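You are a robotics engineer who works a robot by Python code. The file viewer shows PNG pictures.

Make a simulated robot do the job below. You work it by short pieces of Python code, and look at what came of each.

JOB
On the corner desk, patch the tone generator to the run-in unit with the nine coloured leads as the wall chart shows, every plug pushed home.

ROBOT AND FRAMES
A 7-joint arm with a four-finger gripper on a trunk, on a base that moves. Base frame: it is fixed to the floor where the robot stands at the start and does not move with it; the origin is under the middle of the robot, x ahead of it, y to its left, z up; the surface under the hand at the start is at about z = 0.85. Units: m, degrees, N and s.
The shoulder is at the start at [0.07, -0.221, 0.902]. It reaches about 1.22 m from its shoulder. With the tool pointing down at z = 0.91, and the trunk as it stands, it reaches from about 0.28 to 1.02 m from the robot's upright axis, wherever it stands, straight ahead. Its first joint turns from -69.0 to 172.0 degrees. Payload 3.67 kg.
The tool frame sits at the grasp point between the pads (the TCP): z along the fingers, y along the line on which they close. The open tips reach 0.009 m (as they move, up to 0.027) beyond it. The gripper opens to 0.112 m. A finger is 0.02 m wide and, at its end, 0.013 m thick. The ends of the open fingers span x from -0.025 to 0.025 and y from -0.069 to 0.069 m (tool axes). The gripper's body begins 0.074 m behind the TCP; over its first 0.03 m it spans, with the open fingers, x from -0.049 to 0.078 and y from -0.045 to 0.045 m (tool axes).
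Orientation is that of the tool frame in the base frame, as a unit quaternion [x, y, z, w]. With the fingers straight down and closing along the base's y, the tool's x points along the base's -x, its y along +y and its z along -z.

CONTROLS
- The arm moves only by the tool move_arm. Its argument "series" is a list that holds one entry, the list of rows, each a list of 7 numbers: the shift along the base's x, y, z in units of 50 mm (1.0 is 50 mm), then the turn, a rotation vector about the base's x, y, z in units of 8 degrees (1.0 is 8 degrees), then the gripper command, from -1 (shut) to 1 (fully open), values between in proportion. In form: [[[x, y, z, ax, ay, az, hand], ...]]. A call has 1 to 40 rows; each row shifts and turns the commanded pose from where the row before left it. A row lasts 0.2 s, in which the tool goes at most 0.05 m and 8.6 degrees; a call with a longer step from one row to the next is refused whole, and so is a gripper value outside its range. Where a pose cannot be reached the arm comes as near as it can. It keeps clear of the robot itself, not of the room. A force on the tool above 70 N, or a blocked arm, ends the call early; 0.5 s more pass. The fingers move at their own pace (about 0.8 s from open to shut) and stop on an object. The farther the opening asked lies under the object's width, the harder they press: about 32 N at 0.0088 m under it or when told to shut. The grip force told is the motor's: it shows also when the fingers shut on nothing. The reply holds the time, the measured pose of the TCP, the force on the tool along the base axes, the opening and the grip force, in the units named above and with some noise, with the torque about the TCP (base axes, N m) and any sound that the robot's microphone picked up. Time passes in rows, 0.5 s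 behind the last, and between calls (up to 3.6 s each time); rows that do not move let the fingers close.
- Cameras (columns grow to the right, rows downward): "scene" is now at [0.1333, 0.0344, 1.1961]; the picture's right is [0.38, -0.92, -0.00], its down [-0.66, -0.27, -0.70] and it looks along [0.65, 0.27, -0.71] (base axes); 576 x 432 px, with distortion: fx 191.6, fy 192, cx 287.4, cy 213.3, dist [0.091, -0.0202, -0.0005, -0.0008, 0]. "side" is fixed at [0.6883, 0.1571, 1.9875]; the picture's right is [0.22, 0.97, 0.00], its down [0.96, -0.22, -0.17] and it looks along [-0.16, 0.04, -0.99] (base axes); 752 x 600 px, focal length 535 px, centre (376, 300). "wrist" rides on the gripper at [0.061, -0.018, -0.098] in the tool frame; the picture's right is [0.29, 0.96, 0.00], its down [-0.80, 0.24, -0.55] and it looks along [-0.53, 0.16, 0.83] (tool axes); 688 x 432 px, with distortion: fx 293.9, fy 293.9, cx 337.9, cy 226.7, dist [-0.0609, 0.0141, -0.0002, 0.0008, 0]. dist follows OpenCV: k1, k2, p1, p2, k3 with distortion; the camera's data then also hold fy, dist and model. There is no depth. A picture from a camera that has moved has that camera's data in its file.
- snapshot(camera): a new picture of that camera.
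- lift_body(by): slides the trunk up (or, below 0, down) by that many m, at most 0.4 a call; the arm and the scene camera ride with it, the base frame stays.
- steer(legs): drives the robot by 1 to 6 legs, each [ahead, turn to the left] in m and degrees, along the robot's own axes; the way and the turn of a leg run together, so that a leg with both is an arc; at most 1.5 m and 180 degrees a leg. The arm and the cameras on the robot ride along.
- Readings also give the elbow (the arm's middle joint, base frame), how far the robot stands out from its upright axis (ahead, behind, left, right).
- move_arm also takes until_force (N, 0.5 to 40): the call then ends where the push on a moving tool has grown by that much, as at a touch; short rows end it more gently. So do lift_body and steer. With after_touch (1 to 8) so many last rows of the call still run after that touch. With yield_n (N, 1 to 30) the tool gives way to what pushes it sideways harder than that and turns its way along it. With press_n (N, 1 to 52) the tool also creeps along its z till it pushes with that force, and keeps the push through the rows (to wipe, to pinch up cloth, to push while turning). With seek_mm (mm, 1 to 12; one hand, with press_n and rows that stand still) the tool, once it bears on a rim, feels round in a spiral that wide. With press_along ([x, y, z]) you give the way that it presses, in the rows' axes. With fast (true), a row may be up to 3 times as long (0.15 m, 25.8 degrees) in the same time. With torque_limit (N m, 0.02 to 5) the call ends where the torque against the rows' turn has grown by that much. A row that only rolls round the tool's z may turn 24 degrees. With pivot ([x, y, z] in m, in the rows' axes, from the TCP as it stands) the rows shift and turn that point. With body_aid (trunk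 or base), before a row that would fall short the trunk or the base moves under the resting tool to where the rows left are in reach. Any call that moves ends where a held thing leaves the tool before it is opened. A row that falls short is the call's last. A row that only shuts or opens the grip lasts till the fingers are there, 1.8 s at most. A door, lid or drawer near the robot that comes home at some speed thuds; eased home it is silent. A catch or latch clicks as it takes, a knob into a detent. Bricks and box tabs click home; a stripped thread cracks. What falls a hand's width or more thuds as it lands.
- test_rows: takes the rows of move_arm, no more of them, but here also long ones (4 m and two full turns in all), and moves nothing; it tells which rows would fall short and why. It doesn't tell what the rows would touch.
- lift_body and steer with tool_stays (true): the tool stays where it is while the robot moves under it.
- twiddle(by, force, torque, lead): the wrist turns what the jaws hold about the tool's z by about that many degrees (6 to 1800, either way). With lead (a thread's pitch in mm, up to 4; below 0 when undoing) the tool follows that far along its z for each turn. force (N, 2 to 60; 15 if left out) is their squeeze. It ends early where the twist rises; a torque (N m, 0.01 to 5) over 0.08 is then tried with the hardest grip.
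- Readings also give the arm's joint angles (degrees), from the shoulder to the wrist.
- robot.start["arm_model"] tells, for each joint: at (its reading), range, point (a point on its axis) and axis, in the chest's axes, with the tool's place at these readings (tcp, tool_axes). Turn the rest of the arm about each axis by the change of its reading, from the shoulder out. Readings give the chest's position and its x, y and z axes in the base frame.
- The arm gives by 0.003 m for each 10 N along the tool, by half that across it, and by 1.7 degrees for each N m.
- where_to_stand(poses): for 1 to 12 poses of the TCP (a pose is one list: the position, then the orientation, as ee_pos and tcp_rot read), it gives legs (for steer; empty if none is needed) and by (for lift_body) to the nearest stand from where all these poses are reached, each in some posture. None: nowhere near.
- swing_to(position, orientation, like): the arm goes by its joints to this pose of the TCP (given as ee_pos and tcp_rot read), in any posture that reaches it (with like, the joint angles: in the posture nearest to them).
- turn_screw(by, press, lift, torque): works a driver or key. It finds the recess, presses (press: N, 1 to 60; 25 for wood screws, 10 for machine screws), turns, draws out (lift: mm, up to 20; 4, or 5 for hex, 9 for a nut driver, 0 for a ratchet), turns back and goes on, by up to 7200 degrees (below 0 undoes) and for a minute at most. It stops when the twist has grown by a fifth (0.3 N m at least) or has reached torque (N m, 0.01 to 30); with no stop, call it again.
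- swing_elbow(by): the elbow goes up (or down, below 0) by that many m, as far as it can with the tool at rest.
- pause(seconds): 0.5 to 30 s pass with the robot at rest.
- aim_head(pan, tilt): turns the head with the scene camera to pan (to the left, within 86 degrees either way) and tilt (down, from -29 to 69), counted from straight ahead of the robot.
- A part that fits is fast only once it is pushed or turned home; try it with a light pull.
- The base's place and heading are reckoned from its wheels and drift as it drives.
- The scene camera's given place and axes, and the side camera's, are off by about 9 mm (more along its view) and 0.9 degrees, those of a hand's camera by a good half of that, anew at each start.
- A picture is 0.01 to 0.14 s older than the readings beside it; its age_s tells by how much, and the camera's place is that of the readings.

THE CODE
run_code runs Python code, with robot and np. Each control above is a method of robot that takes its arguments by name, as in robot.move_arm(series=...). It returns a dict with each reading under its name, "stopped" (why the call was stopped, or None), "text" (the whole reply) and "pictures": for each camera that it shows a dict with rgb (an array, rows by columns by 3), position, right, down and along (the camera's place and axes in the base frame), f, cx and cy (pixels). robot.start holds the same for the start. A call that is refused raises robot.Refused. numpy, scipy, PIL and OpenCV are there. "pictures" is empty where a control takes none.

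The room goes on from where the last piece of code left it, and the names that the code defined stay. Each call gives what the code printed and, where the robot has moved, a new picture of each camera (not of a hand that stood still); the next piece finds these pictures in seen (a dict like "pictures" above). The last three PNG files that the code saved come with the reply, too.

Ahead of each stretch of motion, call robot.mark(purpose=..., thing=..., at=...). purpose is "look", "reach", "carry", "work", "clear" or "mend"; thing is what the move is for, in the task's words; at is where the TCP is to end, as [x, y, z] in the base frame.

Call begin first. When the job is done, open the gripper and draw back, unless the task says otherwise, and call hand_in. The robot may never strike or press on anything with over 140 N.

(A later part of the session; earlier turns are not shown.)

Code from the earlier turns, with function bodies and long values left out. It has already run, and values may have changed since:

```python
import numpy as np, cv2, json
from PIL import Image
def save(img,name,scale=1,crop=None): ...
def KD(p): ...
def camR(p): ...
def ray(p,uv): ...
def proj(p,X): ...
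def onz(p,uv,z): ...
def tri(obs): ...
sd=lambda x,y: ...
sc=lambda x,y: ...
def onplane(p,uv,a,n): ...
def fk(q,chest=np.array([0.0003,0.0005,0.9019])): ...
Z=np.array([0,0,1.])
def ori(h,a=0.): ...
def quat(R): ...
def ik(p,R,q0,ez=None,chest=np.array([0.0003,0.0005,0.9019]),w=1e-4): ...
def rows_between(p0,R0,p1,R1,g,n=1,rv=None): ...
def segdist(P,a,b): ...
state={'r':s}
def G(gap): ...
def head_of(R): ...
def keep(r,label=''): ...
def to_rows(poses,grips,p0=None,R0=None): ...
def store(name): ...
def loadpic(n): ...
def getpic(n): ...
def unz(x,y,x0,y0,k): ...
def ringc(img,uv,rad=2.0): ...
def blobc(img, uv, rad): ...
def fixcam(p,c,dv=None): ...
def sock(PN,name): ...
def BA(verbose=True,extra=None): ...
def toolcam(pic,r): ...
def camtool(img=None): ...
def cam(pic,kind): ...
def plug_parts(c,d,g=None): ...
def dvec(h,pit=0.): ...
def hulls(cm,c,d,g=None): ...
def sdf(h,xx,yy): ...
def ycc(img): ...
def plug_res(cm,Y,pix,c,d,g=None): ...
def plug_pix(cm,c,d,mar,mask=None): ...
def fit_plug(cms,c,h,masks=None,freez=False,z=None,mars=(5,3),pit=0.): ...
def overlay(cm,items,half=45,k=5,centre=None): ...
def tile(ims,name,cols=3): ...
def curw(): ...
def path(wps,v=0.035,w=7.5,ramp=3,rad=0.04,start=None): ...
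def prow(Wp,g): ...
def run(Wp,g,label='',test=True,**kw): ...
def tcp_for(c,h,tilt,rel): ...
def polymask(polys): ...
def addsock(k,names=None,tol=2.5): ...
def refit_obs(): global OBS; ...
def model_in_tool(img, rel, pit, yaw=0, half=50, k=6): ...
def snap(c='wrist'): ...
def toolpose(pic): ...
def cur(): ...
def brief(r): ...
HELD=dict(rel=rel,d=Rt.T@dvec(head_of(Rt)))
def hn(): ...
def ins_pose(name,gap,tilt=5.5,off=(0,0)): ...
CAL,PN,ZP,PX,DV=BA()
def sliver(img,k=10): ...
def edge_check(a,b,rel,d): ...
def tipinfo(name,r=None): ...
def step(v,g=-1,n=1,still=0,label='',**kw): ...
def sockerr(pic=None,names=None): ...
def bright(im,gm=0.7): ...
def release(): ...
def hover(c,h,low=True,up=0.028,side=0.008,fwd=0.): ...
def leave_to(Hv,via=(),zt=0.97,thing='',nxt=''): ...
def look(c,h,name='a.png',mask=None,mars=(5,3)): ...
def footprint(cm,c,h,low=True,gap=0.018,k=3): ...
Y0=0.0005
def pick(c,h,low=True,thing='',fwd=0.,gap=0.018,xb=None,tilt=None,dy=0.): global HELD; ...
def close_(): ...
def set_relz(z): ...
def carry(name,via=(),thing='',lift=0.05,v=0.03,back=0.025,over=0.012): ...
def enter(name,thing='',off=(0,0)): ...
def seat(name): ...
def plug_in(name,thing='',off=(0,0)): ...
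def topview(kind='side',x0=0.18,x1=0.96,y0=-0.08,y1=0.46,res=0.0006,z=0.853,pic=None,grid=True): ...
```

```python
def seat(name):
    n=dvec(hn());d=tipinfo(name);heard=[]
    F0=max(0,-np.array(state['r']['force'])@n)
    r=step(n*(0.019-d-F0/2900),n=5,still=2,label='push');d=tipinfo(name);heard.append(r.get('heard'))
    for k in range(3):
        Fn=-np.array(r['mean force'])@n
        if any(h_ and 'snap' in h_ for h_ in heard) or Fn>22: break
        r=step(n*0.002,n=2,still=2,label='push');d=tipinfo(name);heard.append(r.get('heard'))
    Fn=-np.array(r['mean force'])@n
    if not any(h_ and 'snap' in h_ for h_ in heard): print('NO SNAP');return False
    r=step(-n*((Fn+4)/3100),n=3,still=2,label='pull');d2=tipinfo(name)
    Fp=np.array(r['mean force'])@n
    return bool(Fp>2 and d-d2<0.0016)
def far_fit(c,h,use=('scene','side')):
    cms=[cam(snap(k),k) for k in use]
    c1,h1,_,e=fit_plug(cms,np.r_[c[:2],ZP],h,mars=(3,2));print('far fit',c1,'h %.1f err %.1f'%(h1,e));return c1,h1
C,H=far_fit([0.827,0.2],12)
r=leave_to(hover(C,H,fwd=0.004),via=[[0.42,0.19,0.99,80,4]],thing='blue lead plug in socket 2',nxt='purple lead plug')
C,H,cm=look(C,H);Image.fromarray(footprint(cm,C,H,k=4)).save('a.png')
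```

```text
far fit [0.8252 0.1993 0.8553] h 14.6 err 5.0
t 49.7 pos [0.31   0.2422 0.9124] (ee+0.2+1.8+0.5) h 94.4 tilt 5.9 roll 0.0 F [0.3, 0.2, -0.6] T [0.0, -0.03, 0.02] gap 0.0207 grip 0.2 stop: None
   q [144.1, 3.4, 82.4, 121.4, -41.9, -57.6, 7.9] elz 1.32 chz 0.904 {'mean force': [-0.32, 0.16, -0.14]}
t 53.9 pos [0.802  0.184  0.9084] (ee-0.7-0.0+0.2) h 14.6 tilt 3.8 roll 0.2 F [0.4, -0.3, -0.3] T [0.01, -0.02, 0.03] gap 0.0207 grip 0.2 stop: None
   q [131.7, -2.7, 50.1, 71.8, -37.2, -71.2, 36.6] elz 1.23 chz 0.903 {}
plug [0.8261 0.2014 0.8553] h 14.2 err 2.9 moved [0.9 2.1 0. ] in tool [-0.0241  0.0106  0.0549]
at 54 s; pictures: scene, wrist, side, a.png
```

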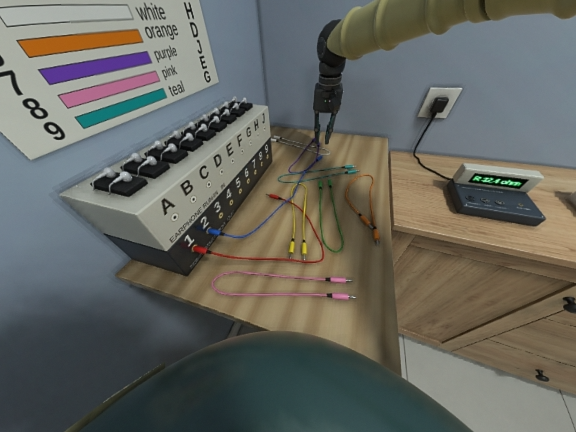

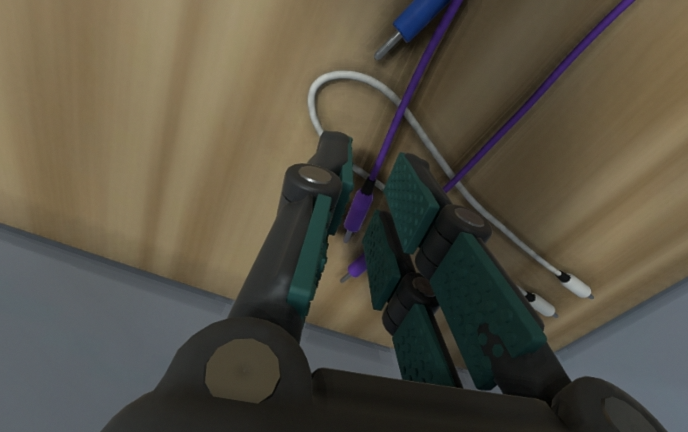

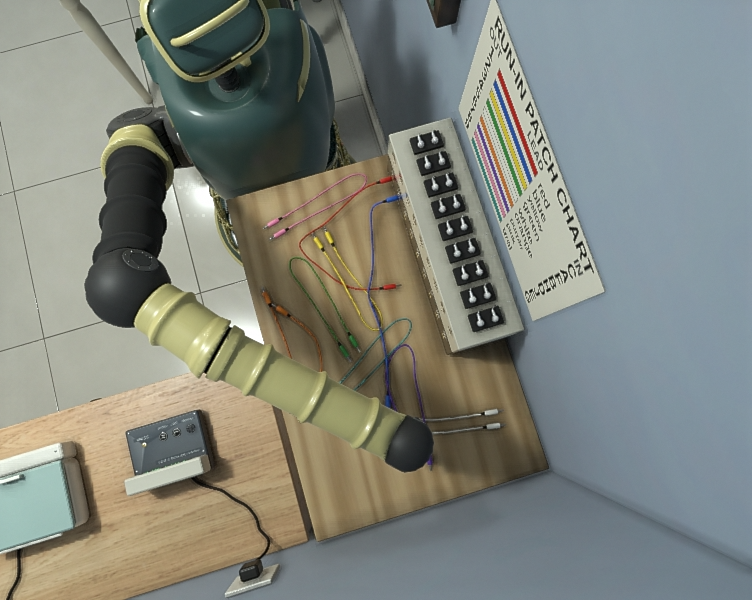

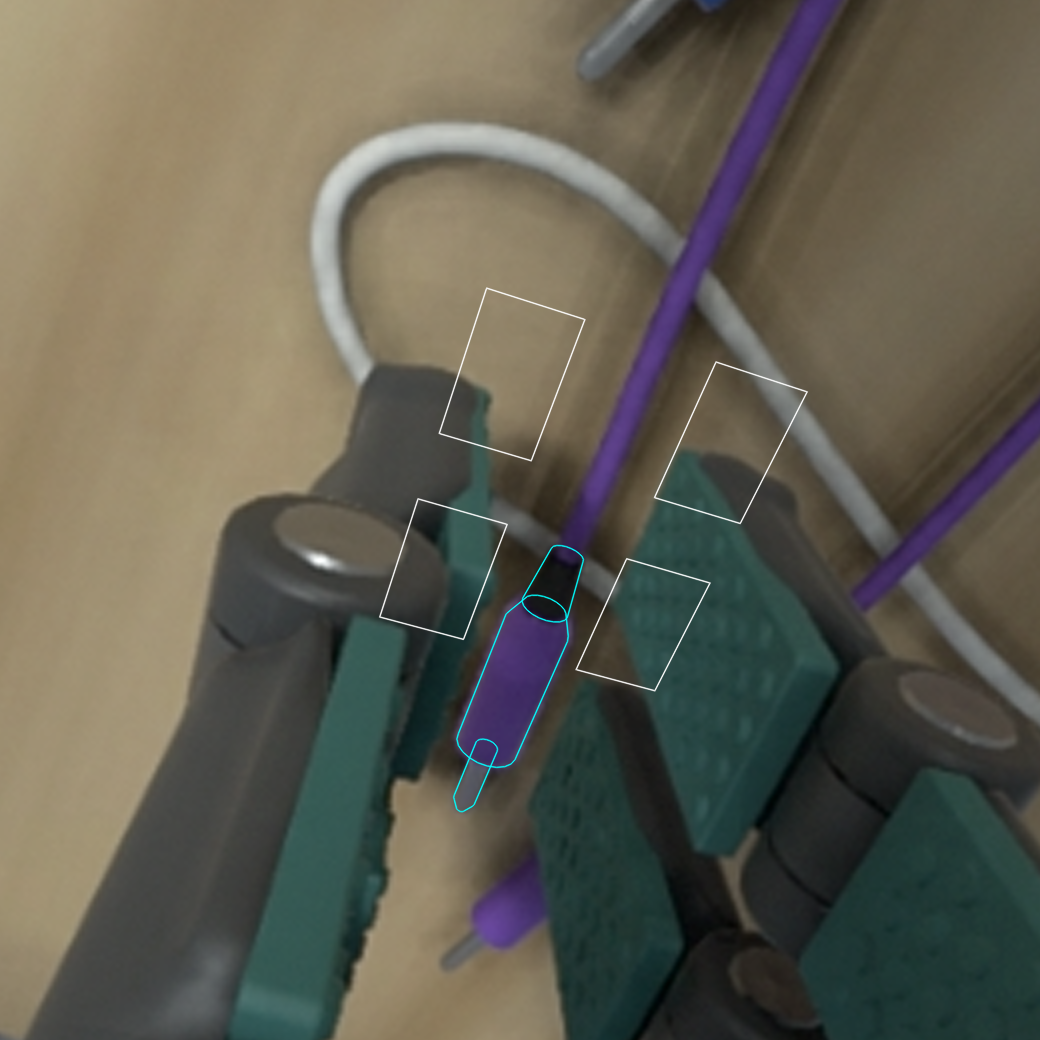

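```python
FM18=polymask([[(323,131),(344,131),(358,138),(359,196),(354,201),(348,218),(342,232),(340,240),(333,241),(333,260),(321,292),(310,320),(302,338),(314,368),(402,377),(392,340),(377,322),(379,312),(367,308),(358,240),(371,207),(383,209),(377,190),(393,149),(417,150),(432,163),(456,203),(480,209),(497,228),(492,245),(548,335),(572,378),(600,374),(688,410),(688,432),(98,432),(160,375),(185,335),(226,316),(282,195),(286,167),(312,158)]])
def pick(c,h,low=True,thing='',fwd=0.,gap=0.018,xb=None,tilt=None,dy=0.,maxdz=None):
    global HELD
    hov=cam(snap(),'wrist')
    tilt=(4. if low else 0.) if tilt is None else tilt;xb=(-0.029 if low else -0.022) if xb is None else xb
    g=tcp_for(c,h,tilt,[xb,Y0+dy,0.025]);zt=0.8765+0.00042*abs(tilt);g[2]=zt;f=dvec(h)
    W1=path([np.r_[g+f*fwd+Z*0.013,h,tilt],np.r_[g+f*fwd+Z*0.002,h,tilt]],v=0.005,ramp=1,rad=0.005)
    W2=np.array([np.r_[g+f*fwd+Z*(0.002-0.0007*(i+1)),h,tilt] for i in range(10)])
    rows=prow(np.vstack([W1,W2]),G(gap));kw={}
    if fwd:
        rows+=[[float(x) for x in list(-f*fwd/3/0.05)+[0,0,0,G(gap)]] for i in range(3)];kw=dict(after_touch=3)
    robot.mark(purpose='reach',thing=thing,at=g.tolist())
    r=keep(robot.move_arm(series=[rows],until_force=2.5,**kw),'touch');state['h']=h
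    state['pk']=dict(c=c,h=h,zt=zt,hov=hov,tilt=tilt,low=low)
    return inhand(maxdz)
def inhand(maxdz=None):
    global HELD
    k=state['pk'];c,h,zt=k['c'],k['h'],k['zt'];r=state['r']
    pre=snap();p,R=toolpose(pre);dz=(p[2]+r['ee_pos'][2])/2-zt;print('   touch dz %.1f (cam %.1f)'%(dz*1000,(p[2]-zt)*1000))
    cp=cam(pre,'wrist');c1,h1,_,e=fit_plug([cp],c,h,[FM18],mars=(4,3));rel=R.T@(c1-p)
    print('   in hand',rel*1000,'yaw %.1f err %.1f moved'%((h1-head_of(R)+180)%360-180,e),((c1-c)*1000).round(1))
    state['pre']=overlay(dict(cp,rgb=bright(cp['rgb'])),[(c1,dvec(h1))],50,5)
    HELD=dict(rel=rel,d=R.T@dvec(head_of(R)))
    tl=np.radians(k['tilt']);zphys=0.0268-0.005+((0.024-rel[0])*np.sin(tl) if tl>0 else (-0.026-rel[0])*np.sin(tl))
    print('   z by vision %.1f by touch %.1f'%(rel[2]*1000,zphys*1000))
    set_relz((rel[2]+zphys)/2 if dz<0.001 else rel[2])
    if dz>(maxdz or (0.001 if k['low'] else 0.0028)) or abs(rel[1])>0.0045:
        print('NOT CLOSING');tile([state['pre']],'a.png');return False
    return close_()
print(pick(C,H,True,'purple lead plug',fwd=0.005,xb=-0.0285))
```

```text
t 57.1 pos [0.7962 0.1933 0.8813] (ee-0.9+0.9-0.5) h 14.1 tilt 3.9 roll -0.3 F [-0.4, 0.9, -0.4] T [0.02, -0.05, -0.01] gap 0.0178 grip 0.1 stop: None
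   q [131.2, -4.0, 48.9, 73.2, -37.2, -68.7, 38.2] elz 1.22 chz 0.903 {'a touch in row 10; it went on from row 19': ''}
   touch dz 2.9 (cam 3.1)
   in hand [-28.1051   0.1291  27.9989] yaw 0.3 err 2.3 moved [-0.8 -0.8  0. ]
   z by vision 28.0 by touch 25.4
rel [-28.1051   0.5     27.9989]
NOT CLOSING
False
at 57 s; pictures: scene, wrist, side, a.png
```

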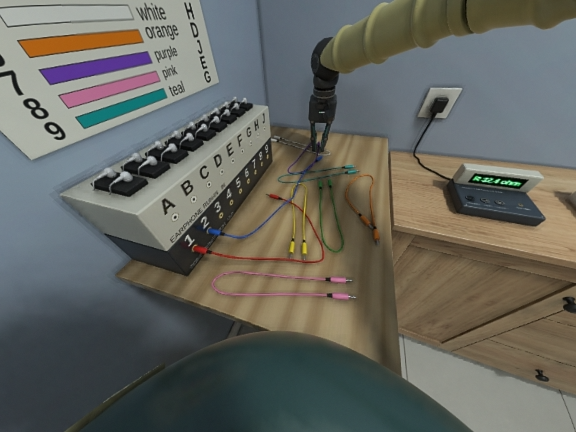

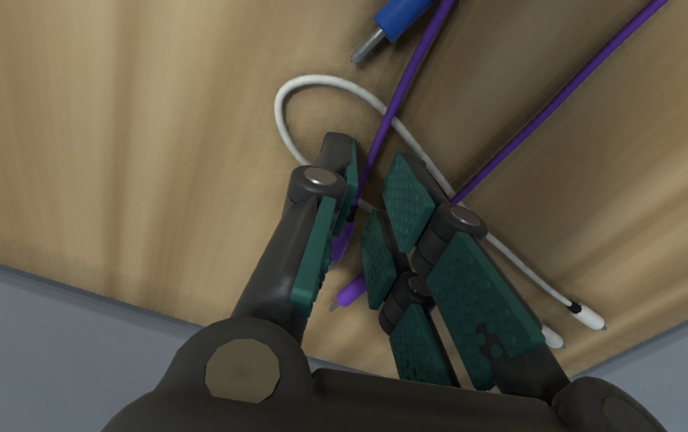

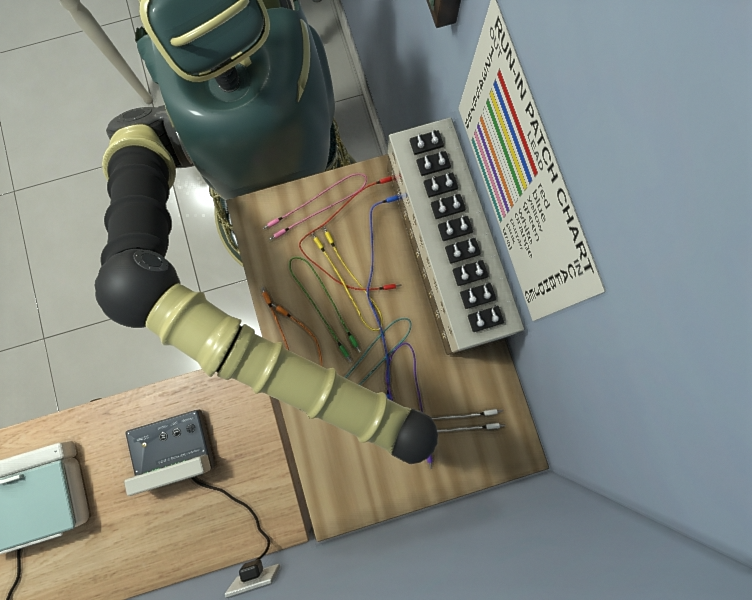

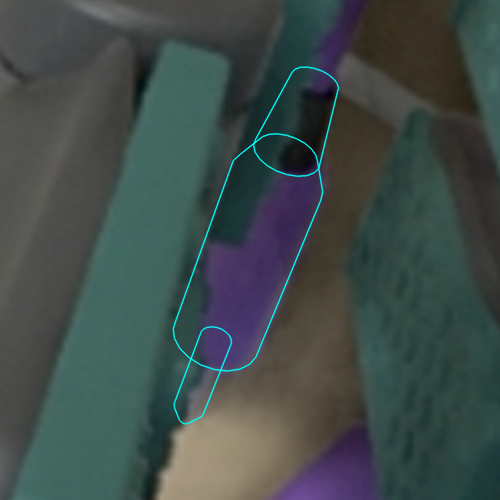

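```python
pre=snap();cp=cam(pre,'wrist');p,R=toolpose(pre)
for uv in [(278,115),(288,143),(305,161),(362,203),(374,209),(398,123),(425,160),(455,197)]: print(uv,(R.T@(onz(cp,uv,0.852)-p)*1000).round(1))
save(bright(pre['rgb']),'a.png',5,(260,60,500,280))
```

```text
(278, 115) [ 24.4 -42.3  27.9]
(288, 143) [ 13.6 -36.   28.6]
(305, 161) [  7.5 -27.   29. ]
(362, 203) [-6.2  5.  29.7]
(374, 209) [-7.8 12.  29.8]
(398, 123) [35.6  6.2 26.9]
(425, 160) [23.9 24.3 27.6]
(455, 197) [10.7 47.1 28.3]
at 57 s; pictures: a.png
```

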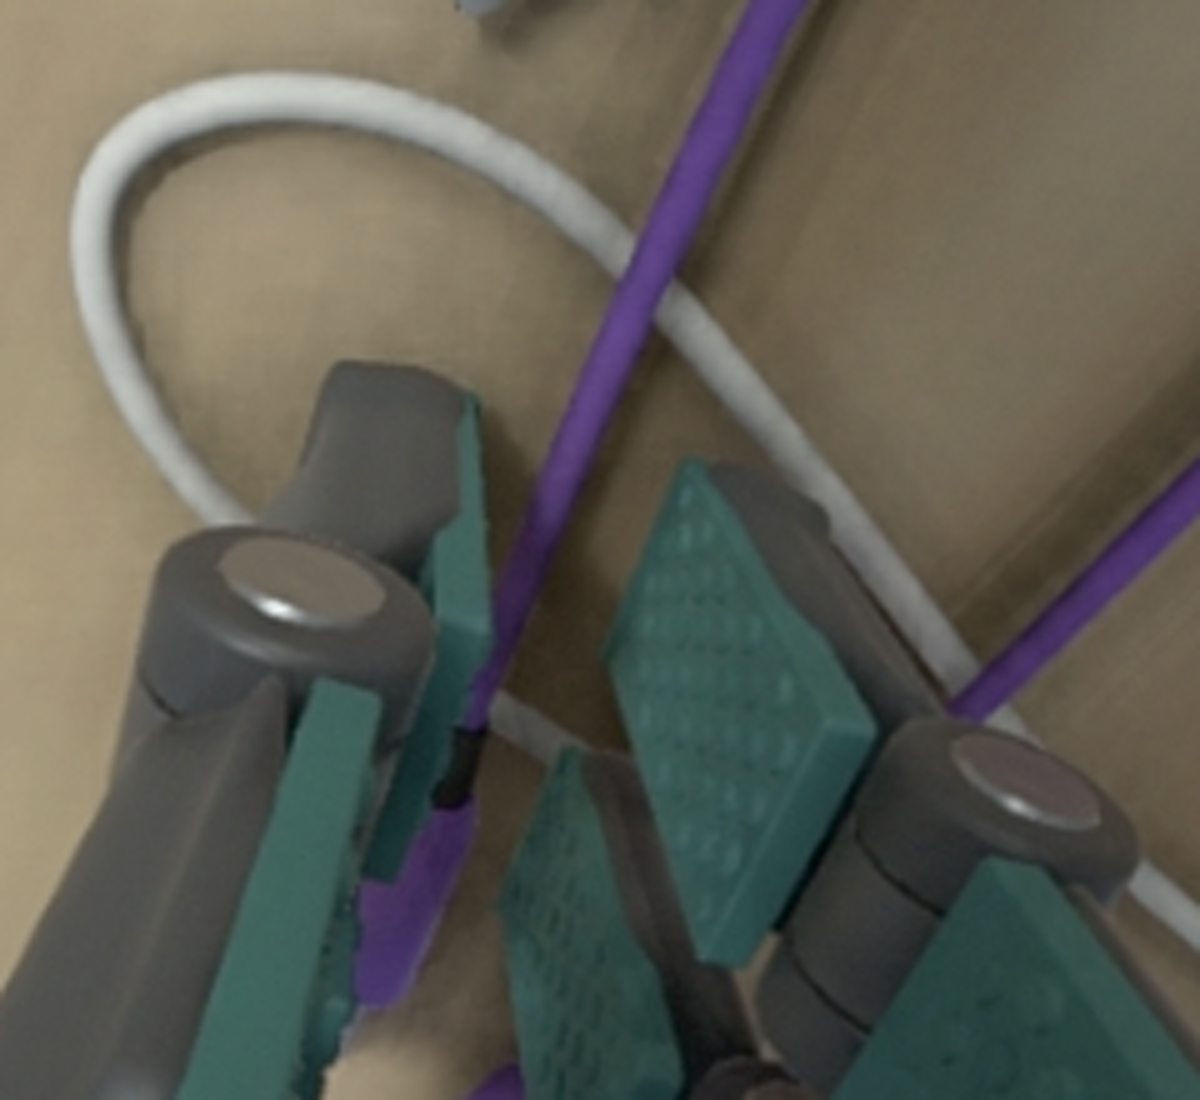

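```python
f=dvec(H);g14=G(0.0138)
rows=[list(f*0.0028/0.05)+[0,0,0,g14],[0,0,0,0,0,0,g14]]+[[0,0,-0.0007/0.05,0,0,0,g14]]*9+[list(-f*0.0013/0.05)+[0,0,0,g14]]*2
robot.mark(purpose='reach',thing='purple lead plug',at=(cur()[0]-Z*0.003).tolist())
r=keep(robot.move_arm(series=[[[float(x) for x in r_] for r_ in rows]],until_force=5,after_touch=2),'touch2')
pre=snap();p,R=toolpose(pre);print((p[2]-state['pk']['zt'])*1000,(r['ee_pos'][2]-state['pk']['zt'])*1000, R.T@(np.array([0.8253,0.2006,ZP])-p))
save(bright(pre['rgb']),'a.png',5,(260,60,500,280))
```

```text
t 59.9 pos [0.7977 0.1948 0.8794] (ee-0.5-0.7+0.4) h 14.0 tilt 3.8 roll -0.3 F [-0.3, 0.1, 0.9] T [0.01, 0.02, -0.01] gap 0.0135 grip 0.2 stop: None
   q [131.2, -4.1, 48.7, 73.2, -37.1, -68.5, 38.1] elz 1.23 chz 0.903 {'a touch in row 8; it went on from row 12': ''}
1.2440705934263496 1.6200000000000658 [-0.0265 -0.001   0.026 ]
at 60 s; pictures: scene, wrist, side, a.png
```

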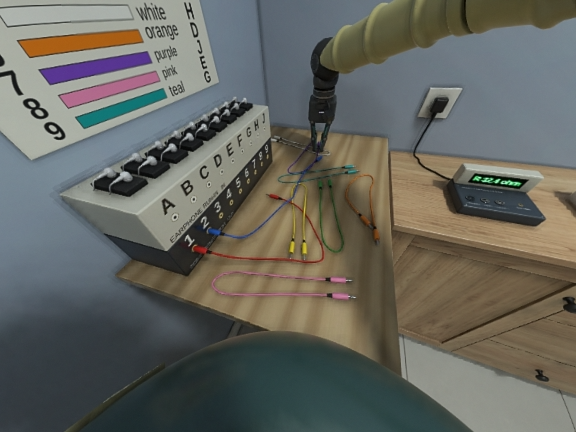

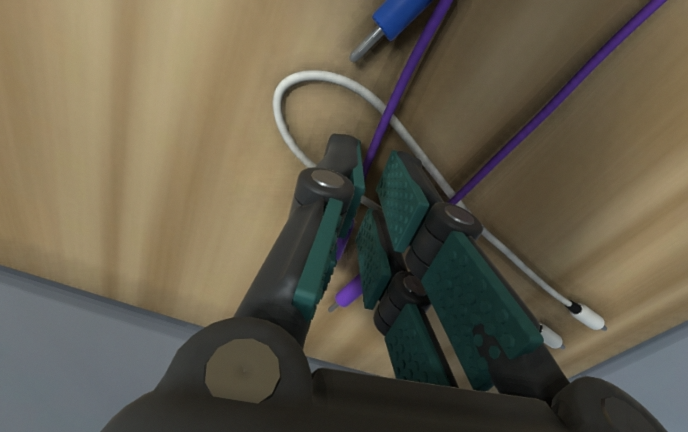

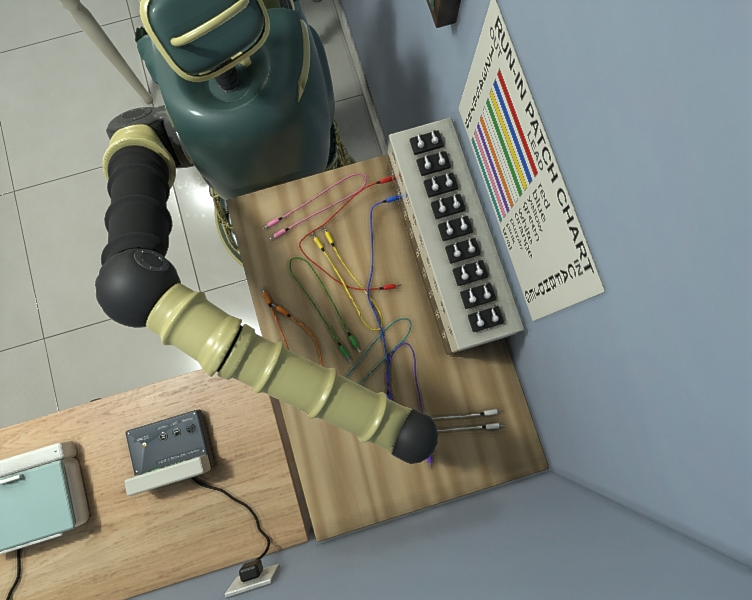

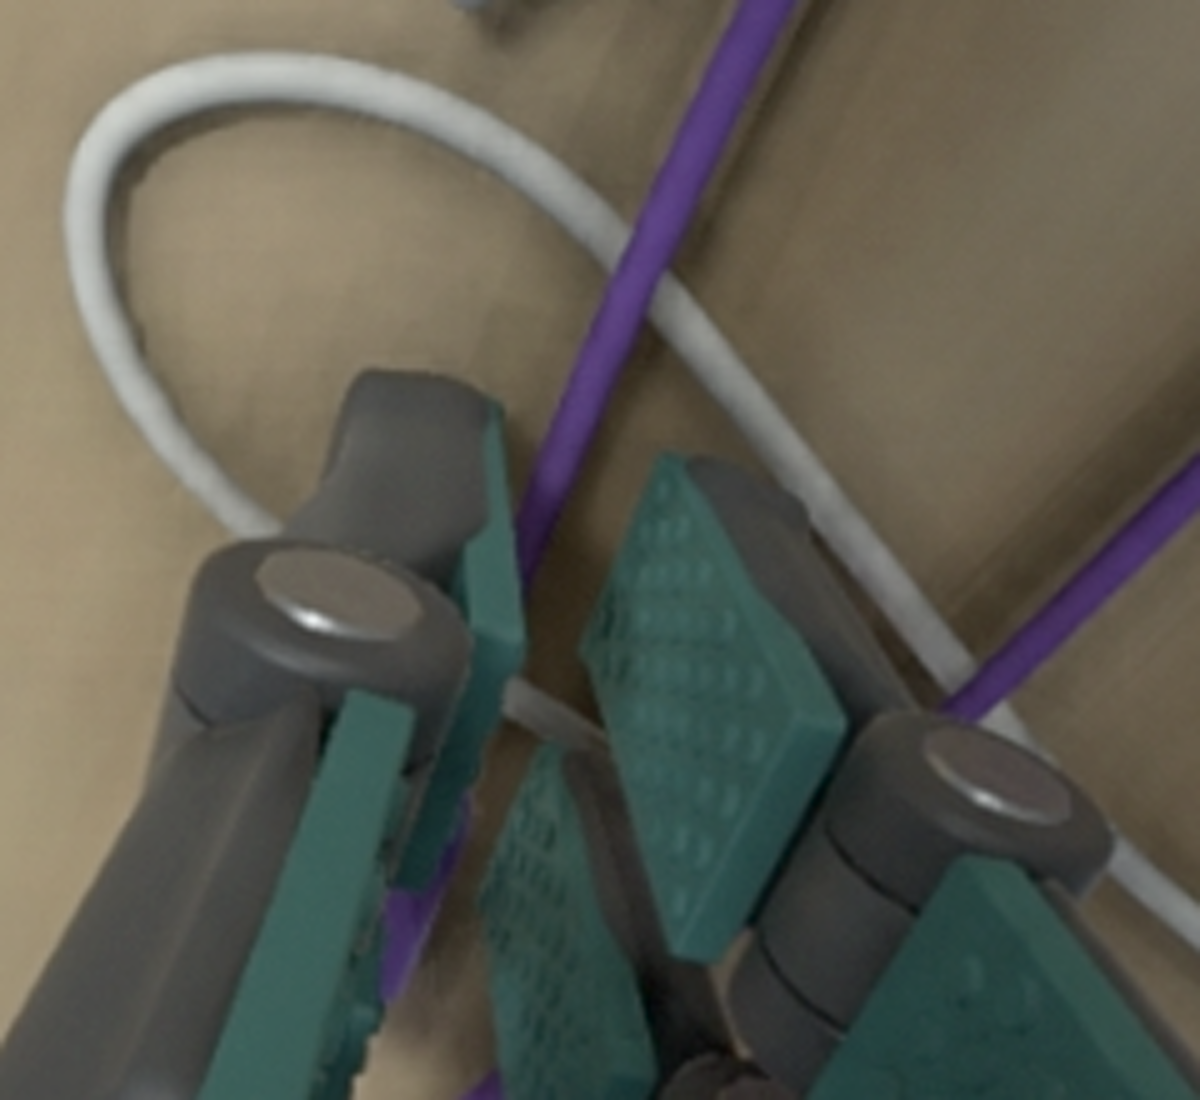

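```python
r=step(-f*0.0022-Z*0.0004,g=g14,n=1)
p,R=cur();pm=(p+np.array(r['ee_pos']))/2
HELD=dict(rel=R.T@(np.array([0.8253,0.2006,ZP])-p),d=R.T@dvec(head_of(R)));print(HELD['rel']*1000)
HELD['rel'][1]=Y0
print(close_())
```

```text
t 60.3 pos [0.7966 0.1937 0.879 ] (ee-1.7-0.0+0.4) h 14.1 tilt 4.0 roll -0.3 F [0.9, 0.9, 2.0] T [0.1, -0.07, 0.02] gap 0.0135 grip 0.0 stop: None
   q [131.4, -4.0, 48.7, 73.7, -37.0, -68.2, 38.3] elz 1.23 chz 0.903 {}
[-27.7888  -0.2043  25.699 ]
t 60.9 pos [0.7967 0.1936 0.8789] (ee-1.7-0.0+0.5) h 14.1 tilt 4.0 roll -0.2 F [0.4, 0.8, 1.1] T [-0.01, -0.01, -0.02] gap 0.0097 grip 31.9 stop: None
   q [131.4, -3.9, 48.7, 73.7, -37.0, -68.1, 38.3] elz 1.23 chz 0.903 {'mean force': [0.57, 0.32, 1.45]}
True
at 61 s; pictures: scene, wrist, side, a.png
```

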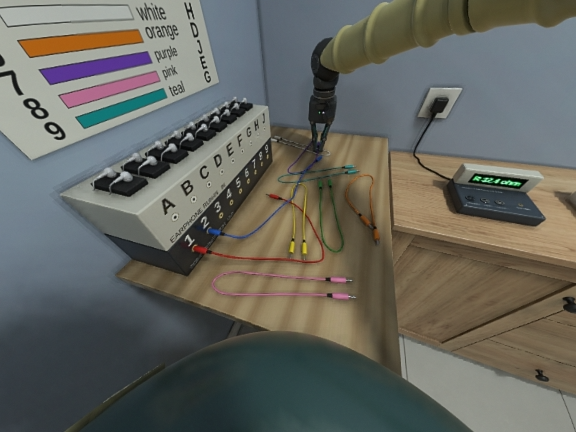

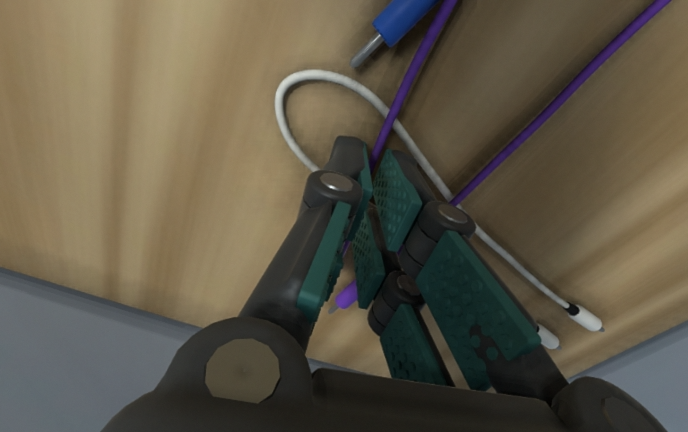

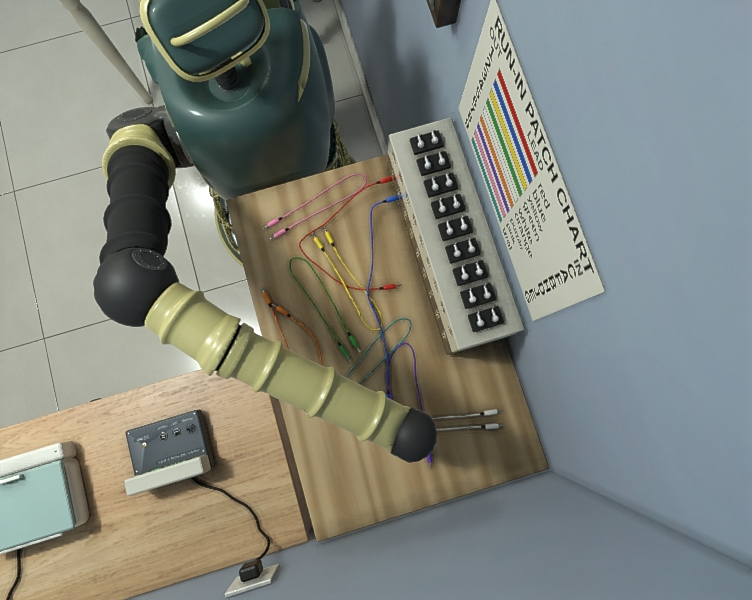

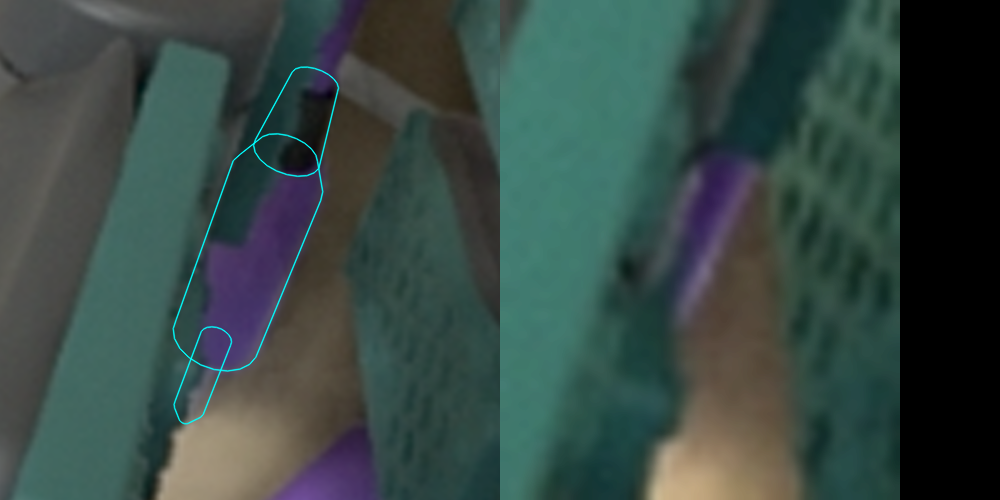

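```python
c0=curw();E=np.array([0.82,0.175,1.18,50,4])
robot.mark(purpose='carry',thing='purple lead plug to socket 7',at=E[:3].tolist())
r=run(path([c0+[0,0,0.04,0,0],E],v=0.025,rad=0.03),-1,'lift')
save(bright(snap('scene')['rgb']),'c.png',7,(255,40,385,200))
```

```text
t 64.5 pos [0.8183 0.1723 1.179 ] (ee+0.9+2.2-0.4) h 50.0 tilt 4.0 roll 0.1 F [0.1, -0.3, -0.8] T [0.01, -0.01, 0.0] gap 0.0097 grip 31.9 stop: None
   q [133.9, -7.9, 59.5, 37.8, -35.8, -101.6, -8.8] elz 1.24 chz 0.903 {}
at 65 s; pictures: scene, wrist, side, c.png
```

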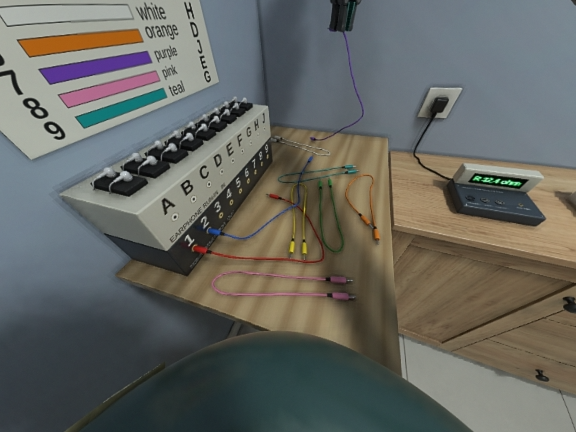

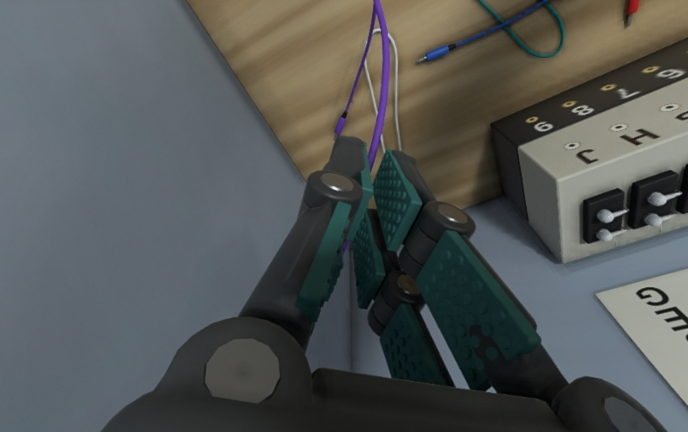

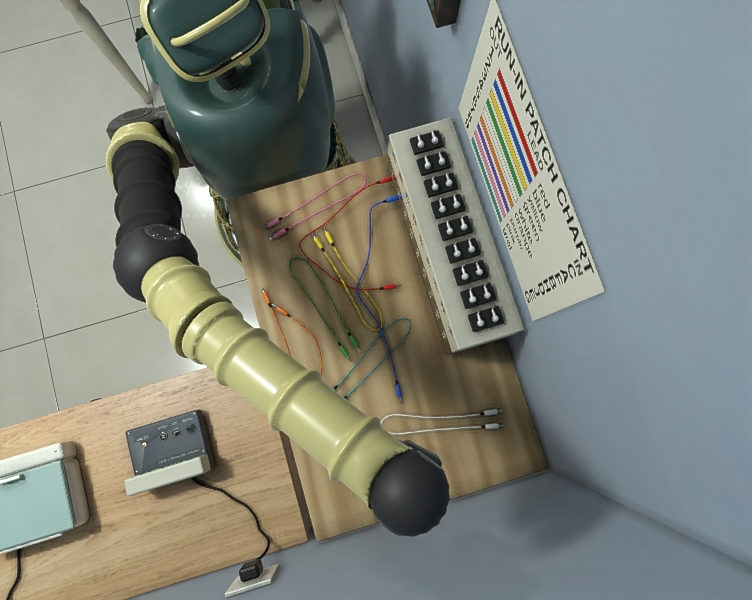

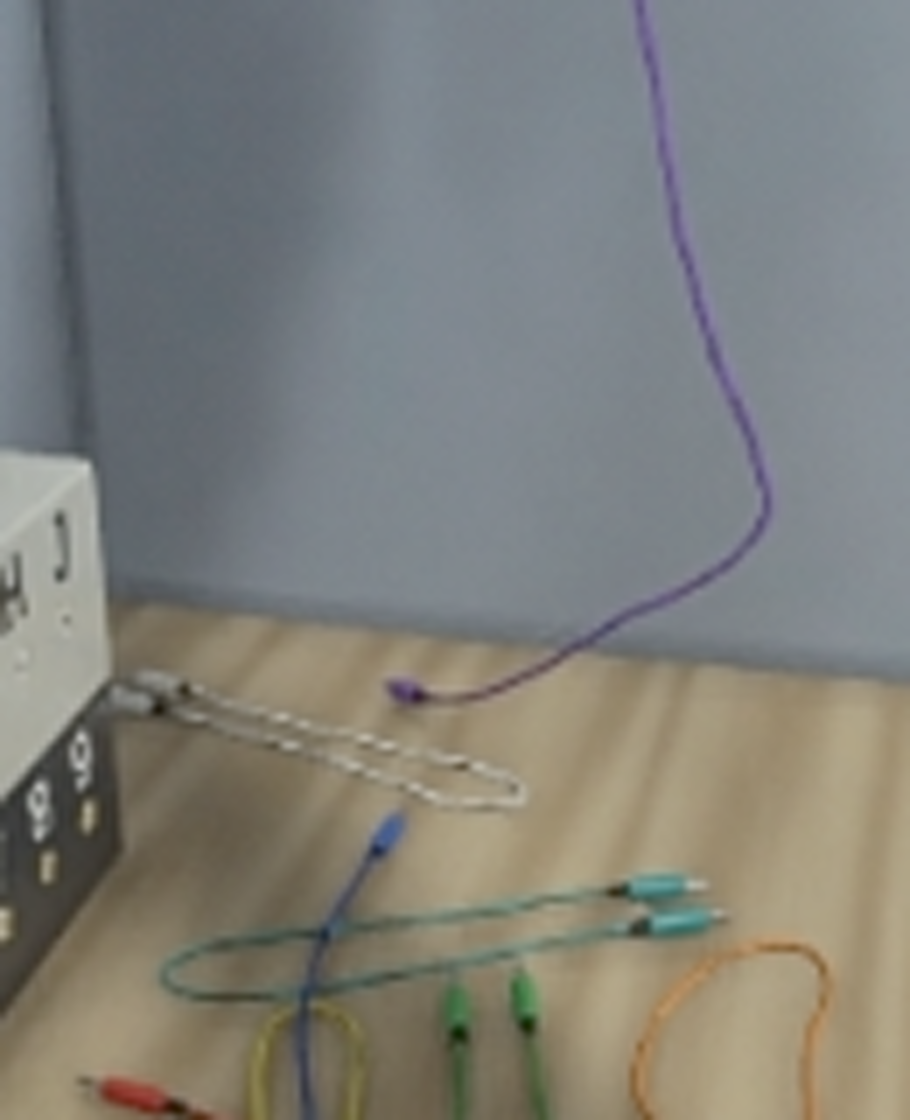

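```python
def boxpts(x,y,z,n=4): return np.array([[a,b,c] for a in np.linspace(*x,n) for b in np.linspace(*y,n) for c in np.linspace(*z,n)])
HAND=np.vstack([boxpts((-0.026,0.025),(-0.025,0.025),(-0.01,0.027)),boxpts((-0.03,0.03),(-0.045,0.045),(-0.17,-0.055)),boxpts((-0.05,-0.03),(-0.022,0.022),(-0.125,-0.084)),
  boxpts((0.05,0.095),(-0.05,0.0),(-0.135,-0.085)),boxpts((-0.05,0.05),(-0.05,0.05),(-0.28,-0.16))])
def clearance(Wp,held=True):
    u=dvec(hn()-90);n=dvec(hn());o=sock(PN,'1');out=[]
    pts=np.vstack([HAND,[[-0.057,0,0.028]]]) if held else HAND
    for x in Wp:
        P=x[:3]+pts@ori(x[3],x[4]).T;U=(P-o)@u;N=(P-o)@n;Zz=P[:,2]
        def bd(u0,u1,n0,n1,z1): 
            d=np.c_[np.maximum(u0-U,U-u1),np.maximum(n0-N,N-n1),Zz-z1];return (np.linalg.norm(np.maximum(d,0),axis=1)+np.minimum(d.max(1),0)).min()
        out.append(min(bd(-0.04,0.40,0.0,0.2,1.022),bd(-0.03,0.39,0.025,0.2,1.05),(0.12-N).min(),(0.675-U).min(),(Zz-0.85).min()+0.02))
    return np.round(np.array(out)*1000).astype(int)
def carry(name,via=(),thing='',lift=0.05,v=0.03,back=0.025,over=0.012,dry=False):
    low=name in '123456789';state['tilt']=5.5 if low else 0.
    if low: state['tilt']=5.5+max(0,(HELD['rel'][0]+0.0287))*520
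    T=ins_pose(name,0.008,state['tilt']);c0=curw();n=dvec(hn())
    Wp=path(([c0+[0,0,lift,0,0]] if lift else [])+[np.array(x,float) for x in via]+[T+np.r_[-n*back+Z*over,0,0],T],v=v,rad=0.04)
    cl=clearance(Wp);print('clear',cl,'tilt',state['tilt'])
    if dry or cl[:-4].min()<12: print('not run');return
    robot.mark(purpose='carry',thing=thing,at=T[:3].tolist())
    r=run(Wp,-1,'pre'+name)
    tipinfo(name);print('   ',sockerr())
    tile([state['sl'],sliver(snap()['rgb'])],'a.png');return r
r=carry('7',[[0.785,0.325,1.04,115,4],[0.69,0.24,0.98,135,4],[0.58,0.225,0.945,115,5]],'purple lead plug to socket 7',lift=0)
```

```text
clear [66 67 69 73 77 83 90 87 78 74 65 48 24 17 26 28 27 26 27 28 22 10  5] tilt 5.9738254678992275
t 70.5 pos [0.5361 0.2406 0.913 ] (ee-0.8-0.4-0.3) h 94.3 tilt 6.0 roll -0.3 F [-0.8, 0.6, 0.7] T [-0.01, -0.03, 0.02] gap 0.0097 grip 32.1 stop: None
   q [138.9, 4.0, 67.0, 103.0, -40.7, -62.2, -16.1] elz 1.29 chz 0.904 {}
   tip depth -5.9 u -0.0 z 0.4 | Fn 0.7 Fu -0.8 Fz 0.7 Tu -0.01 Tz 0.02
    [('1', [0.1, -0.1]), ('2', [-1.2, -0.7]), ('3', [0.0, 1.6]), ('9', [-0.8, 0.6]), ('J', [-0.4, -0.3])]
at 70 s; pictures: scene, wrist, side, a.png
```

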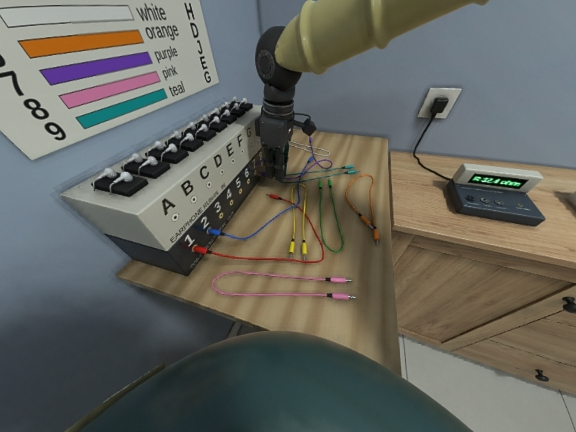

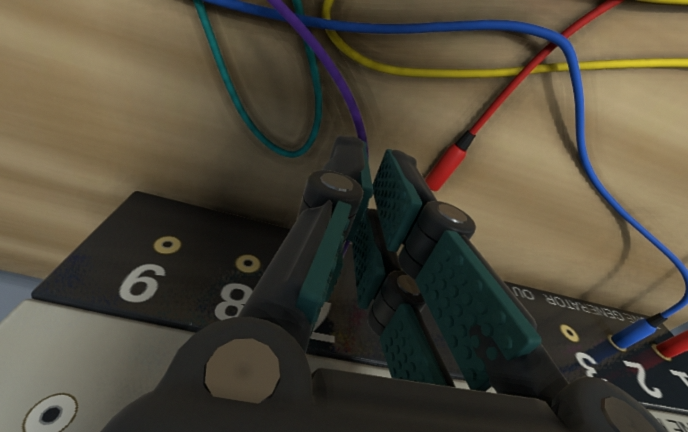

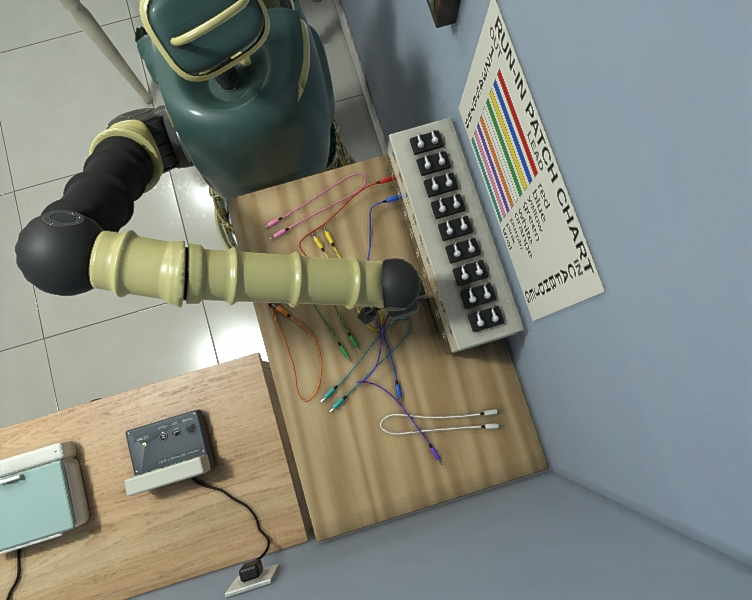

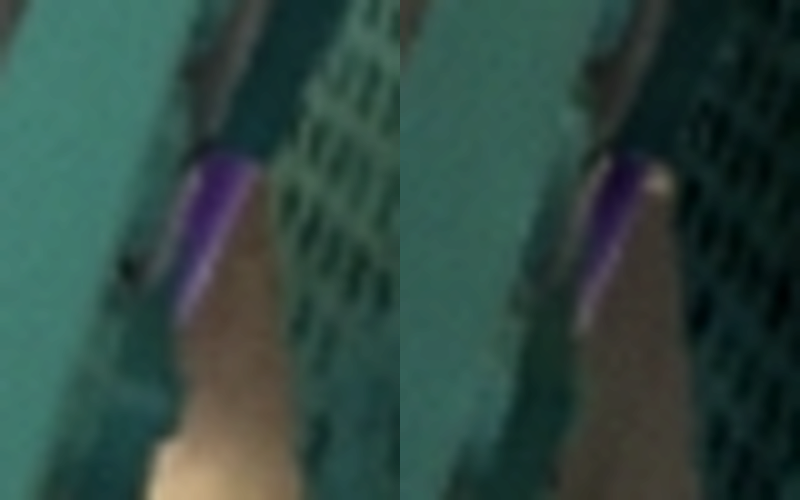

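```python
plug_in('7','purple lead plug into socket 7')
Image.fromarray(topview(x0=0.5,x1=0.92,y0=0.0,y1=0.3,res=0.00035)).save('b.png')
save(bright(snap('scene')['rgb']),'c.png',12,(270,130,365,210))
```

```text
t 72.4 pos [0.5357 0.2541 0.913 ] (ee-0.4+0.2+0.7) h 94.4 tilt 5.8 roll 0.3 F [-0.8, -5.4, -0.6] T [-0.1, 0.03, 0.07] gap 0.0097 grip 31.8 stop: None
   q [138.6, 2.4, 67.3, 101.2, -40.0, -63.0, -16.3] elz 1.28 chz 0.904 {}
   tip depth 7.6 u 0.3 z 0.2 | Fn -5.3 Fu -1.2 Fz -0.6 Tu -0.10 Tz 0.07
   tip depth 7.6 u 0.3 z 0.2 | Fn -5.3 Fu -1.2 Fz -0.6 Tu -0.10 Tz 0.07
t 74.2 pos [0.5342 0.2634 0.9151] (ee+1.5+1.9-0.4) h 94.3 tilt 6.1 roll 0.3 F [0.2, -2.7, 2.2] T [0.0, 0.03, 0.0] gap 0.0 grip 24.6 stop: None
   q [138.5, 1.6, 67.6, 100.3, -39.6, -62.9, -16.2] elz 1.29 chz 0.904 {'mean force': [0.11, -2.48, 3.99]}
   tip depth 17.1 u -0.4 z 2.5 | Fn -2.5 Fu -0.1 Fz 4.0 Tu 0.00 Tz 0.00
t 75.1 pos [0.5354 0.2651 0.9142] (ee-0.3+1.6-0.2) h 94.1 tilt 6.5 roll 0.0 F [-0.1, -7.2, 2.0] T [0.38, 0.05, 0.01] gap 0.0 grip 24.7 stop: None
   q [138.5, 1.6, 67.6, 100.4, -39.7, -62.3, -16.0] elz 1.29 chz 0.904 {'mean force': [-1.01, -7.69, 1.87]}
   tip depth 18.8 u 1.1 z 2.0 | Fn -7.6 Fu -1.6 Fz 1.9 Tu 0.38 Tz 0.01
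t 76.0 pos [0.5344 0.2657 0.9133] (ee+0.1+1.1+0.7) h 94.2 tilt 7.0 roll 0.0 F [1.2, -12.2, 1.2] T [0.75, -0.02, -0.02] gap 0.0 grip 24.5 stop: None
   q [138.5, 1.7, 67.6, 100.5, -39.8, -61.9, -16.0] elz 1.28 chz 0.903 {'mean force': [-0.29, -12.81, 1.14]}
   tip depth 19.7 u 0.1 z 1.7 | Fn -12.8 Fu -1.2 Fz 1.1 Tu 0.75 Tz -0.02
t 76.9 pos [0.535  0.2664 0.9129] (ee-0.7-0.7+1.7) h 94.2 tilt 7.5 roll 0.1 F [-0.4, -15.2, 2.0] T [0.9, -0.03, 0.0] gap 0.0 grip 24.6 stop: None
   q [138.4, 1.8, 67.6, 100.6, -39.8, -61.5, -15.9] elz 1.28 chz 0.903 {'mean force': [0.52, -16.79, 1.12]}
   tip depth 20.5 u 0.7 z 1.7 | Fn -16.8 Fu -0.7 Fz 1.1 Tu 0.90 Tz 0.00
NO SNAP
CHECK
at 77 s; pictures: scene, wrist, side, a.png, b.png, c.png
```

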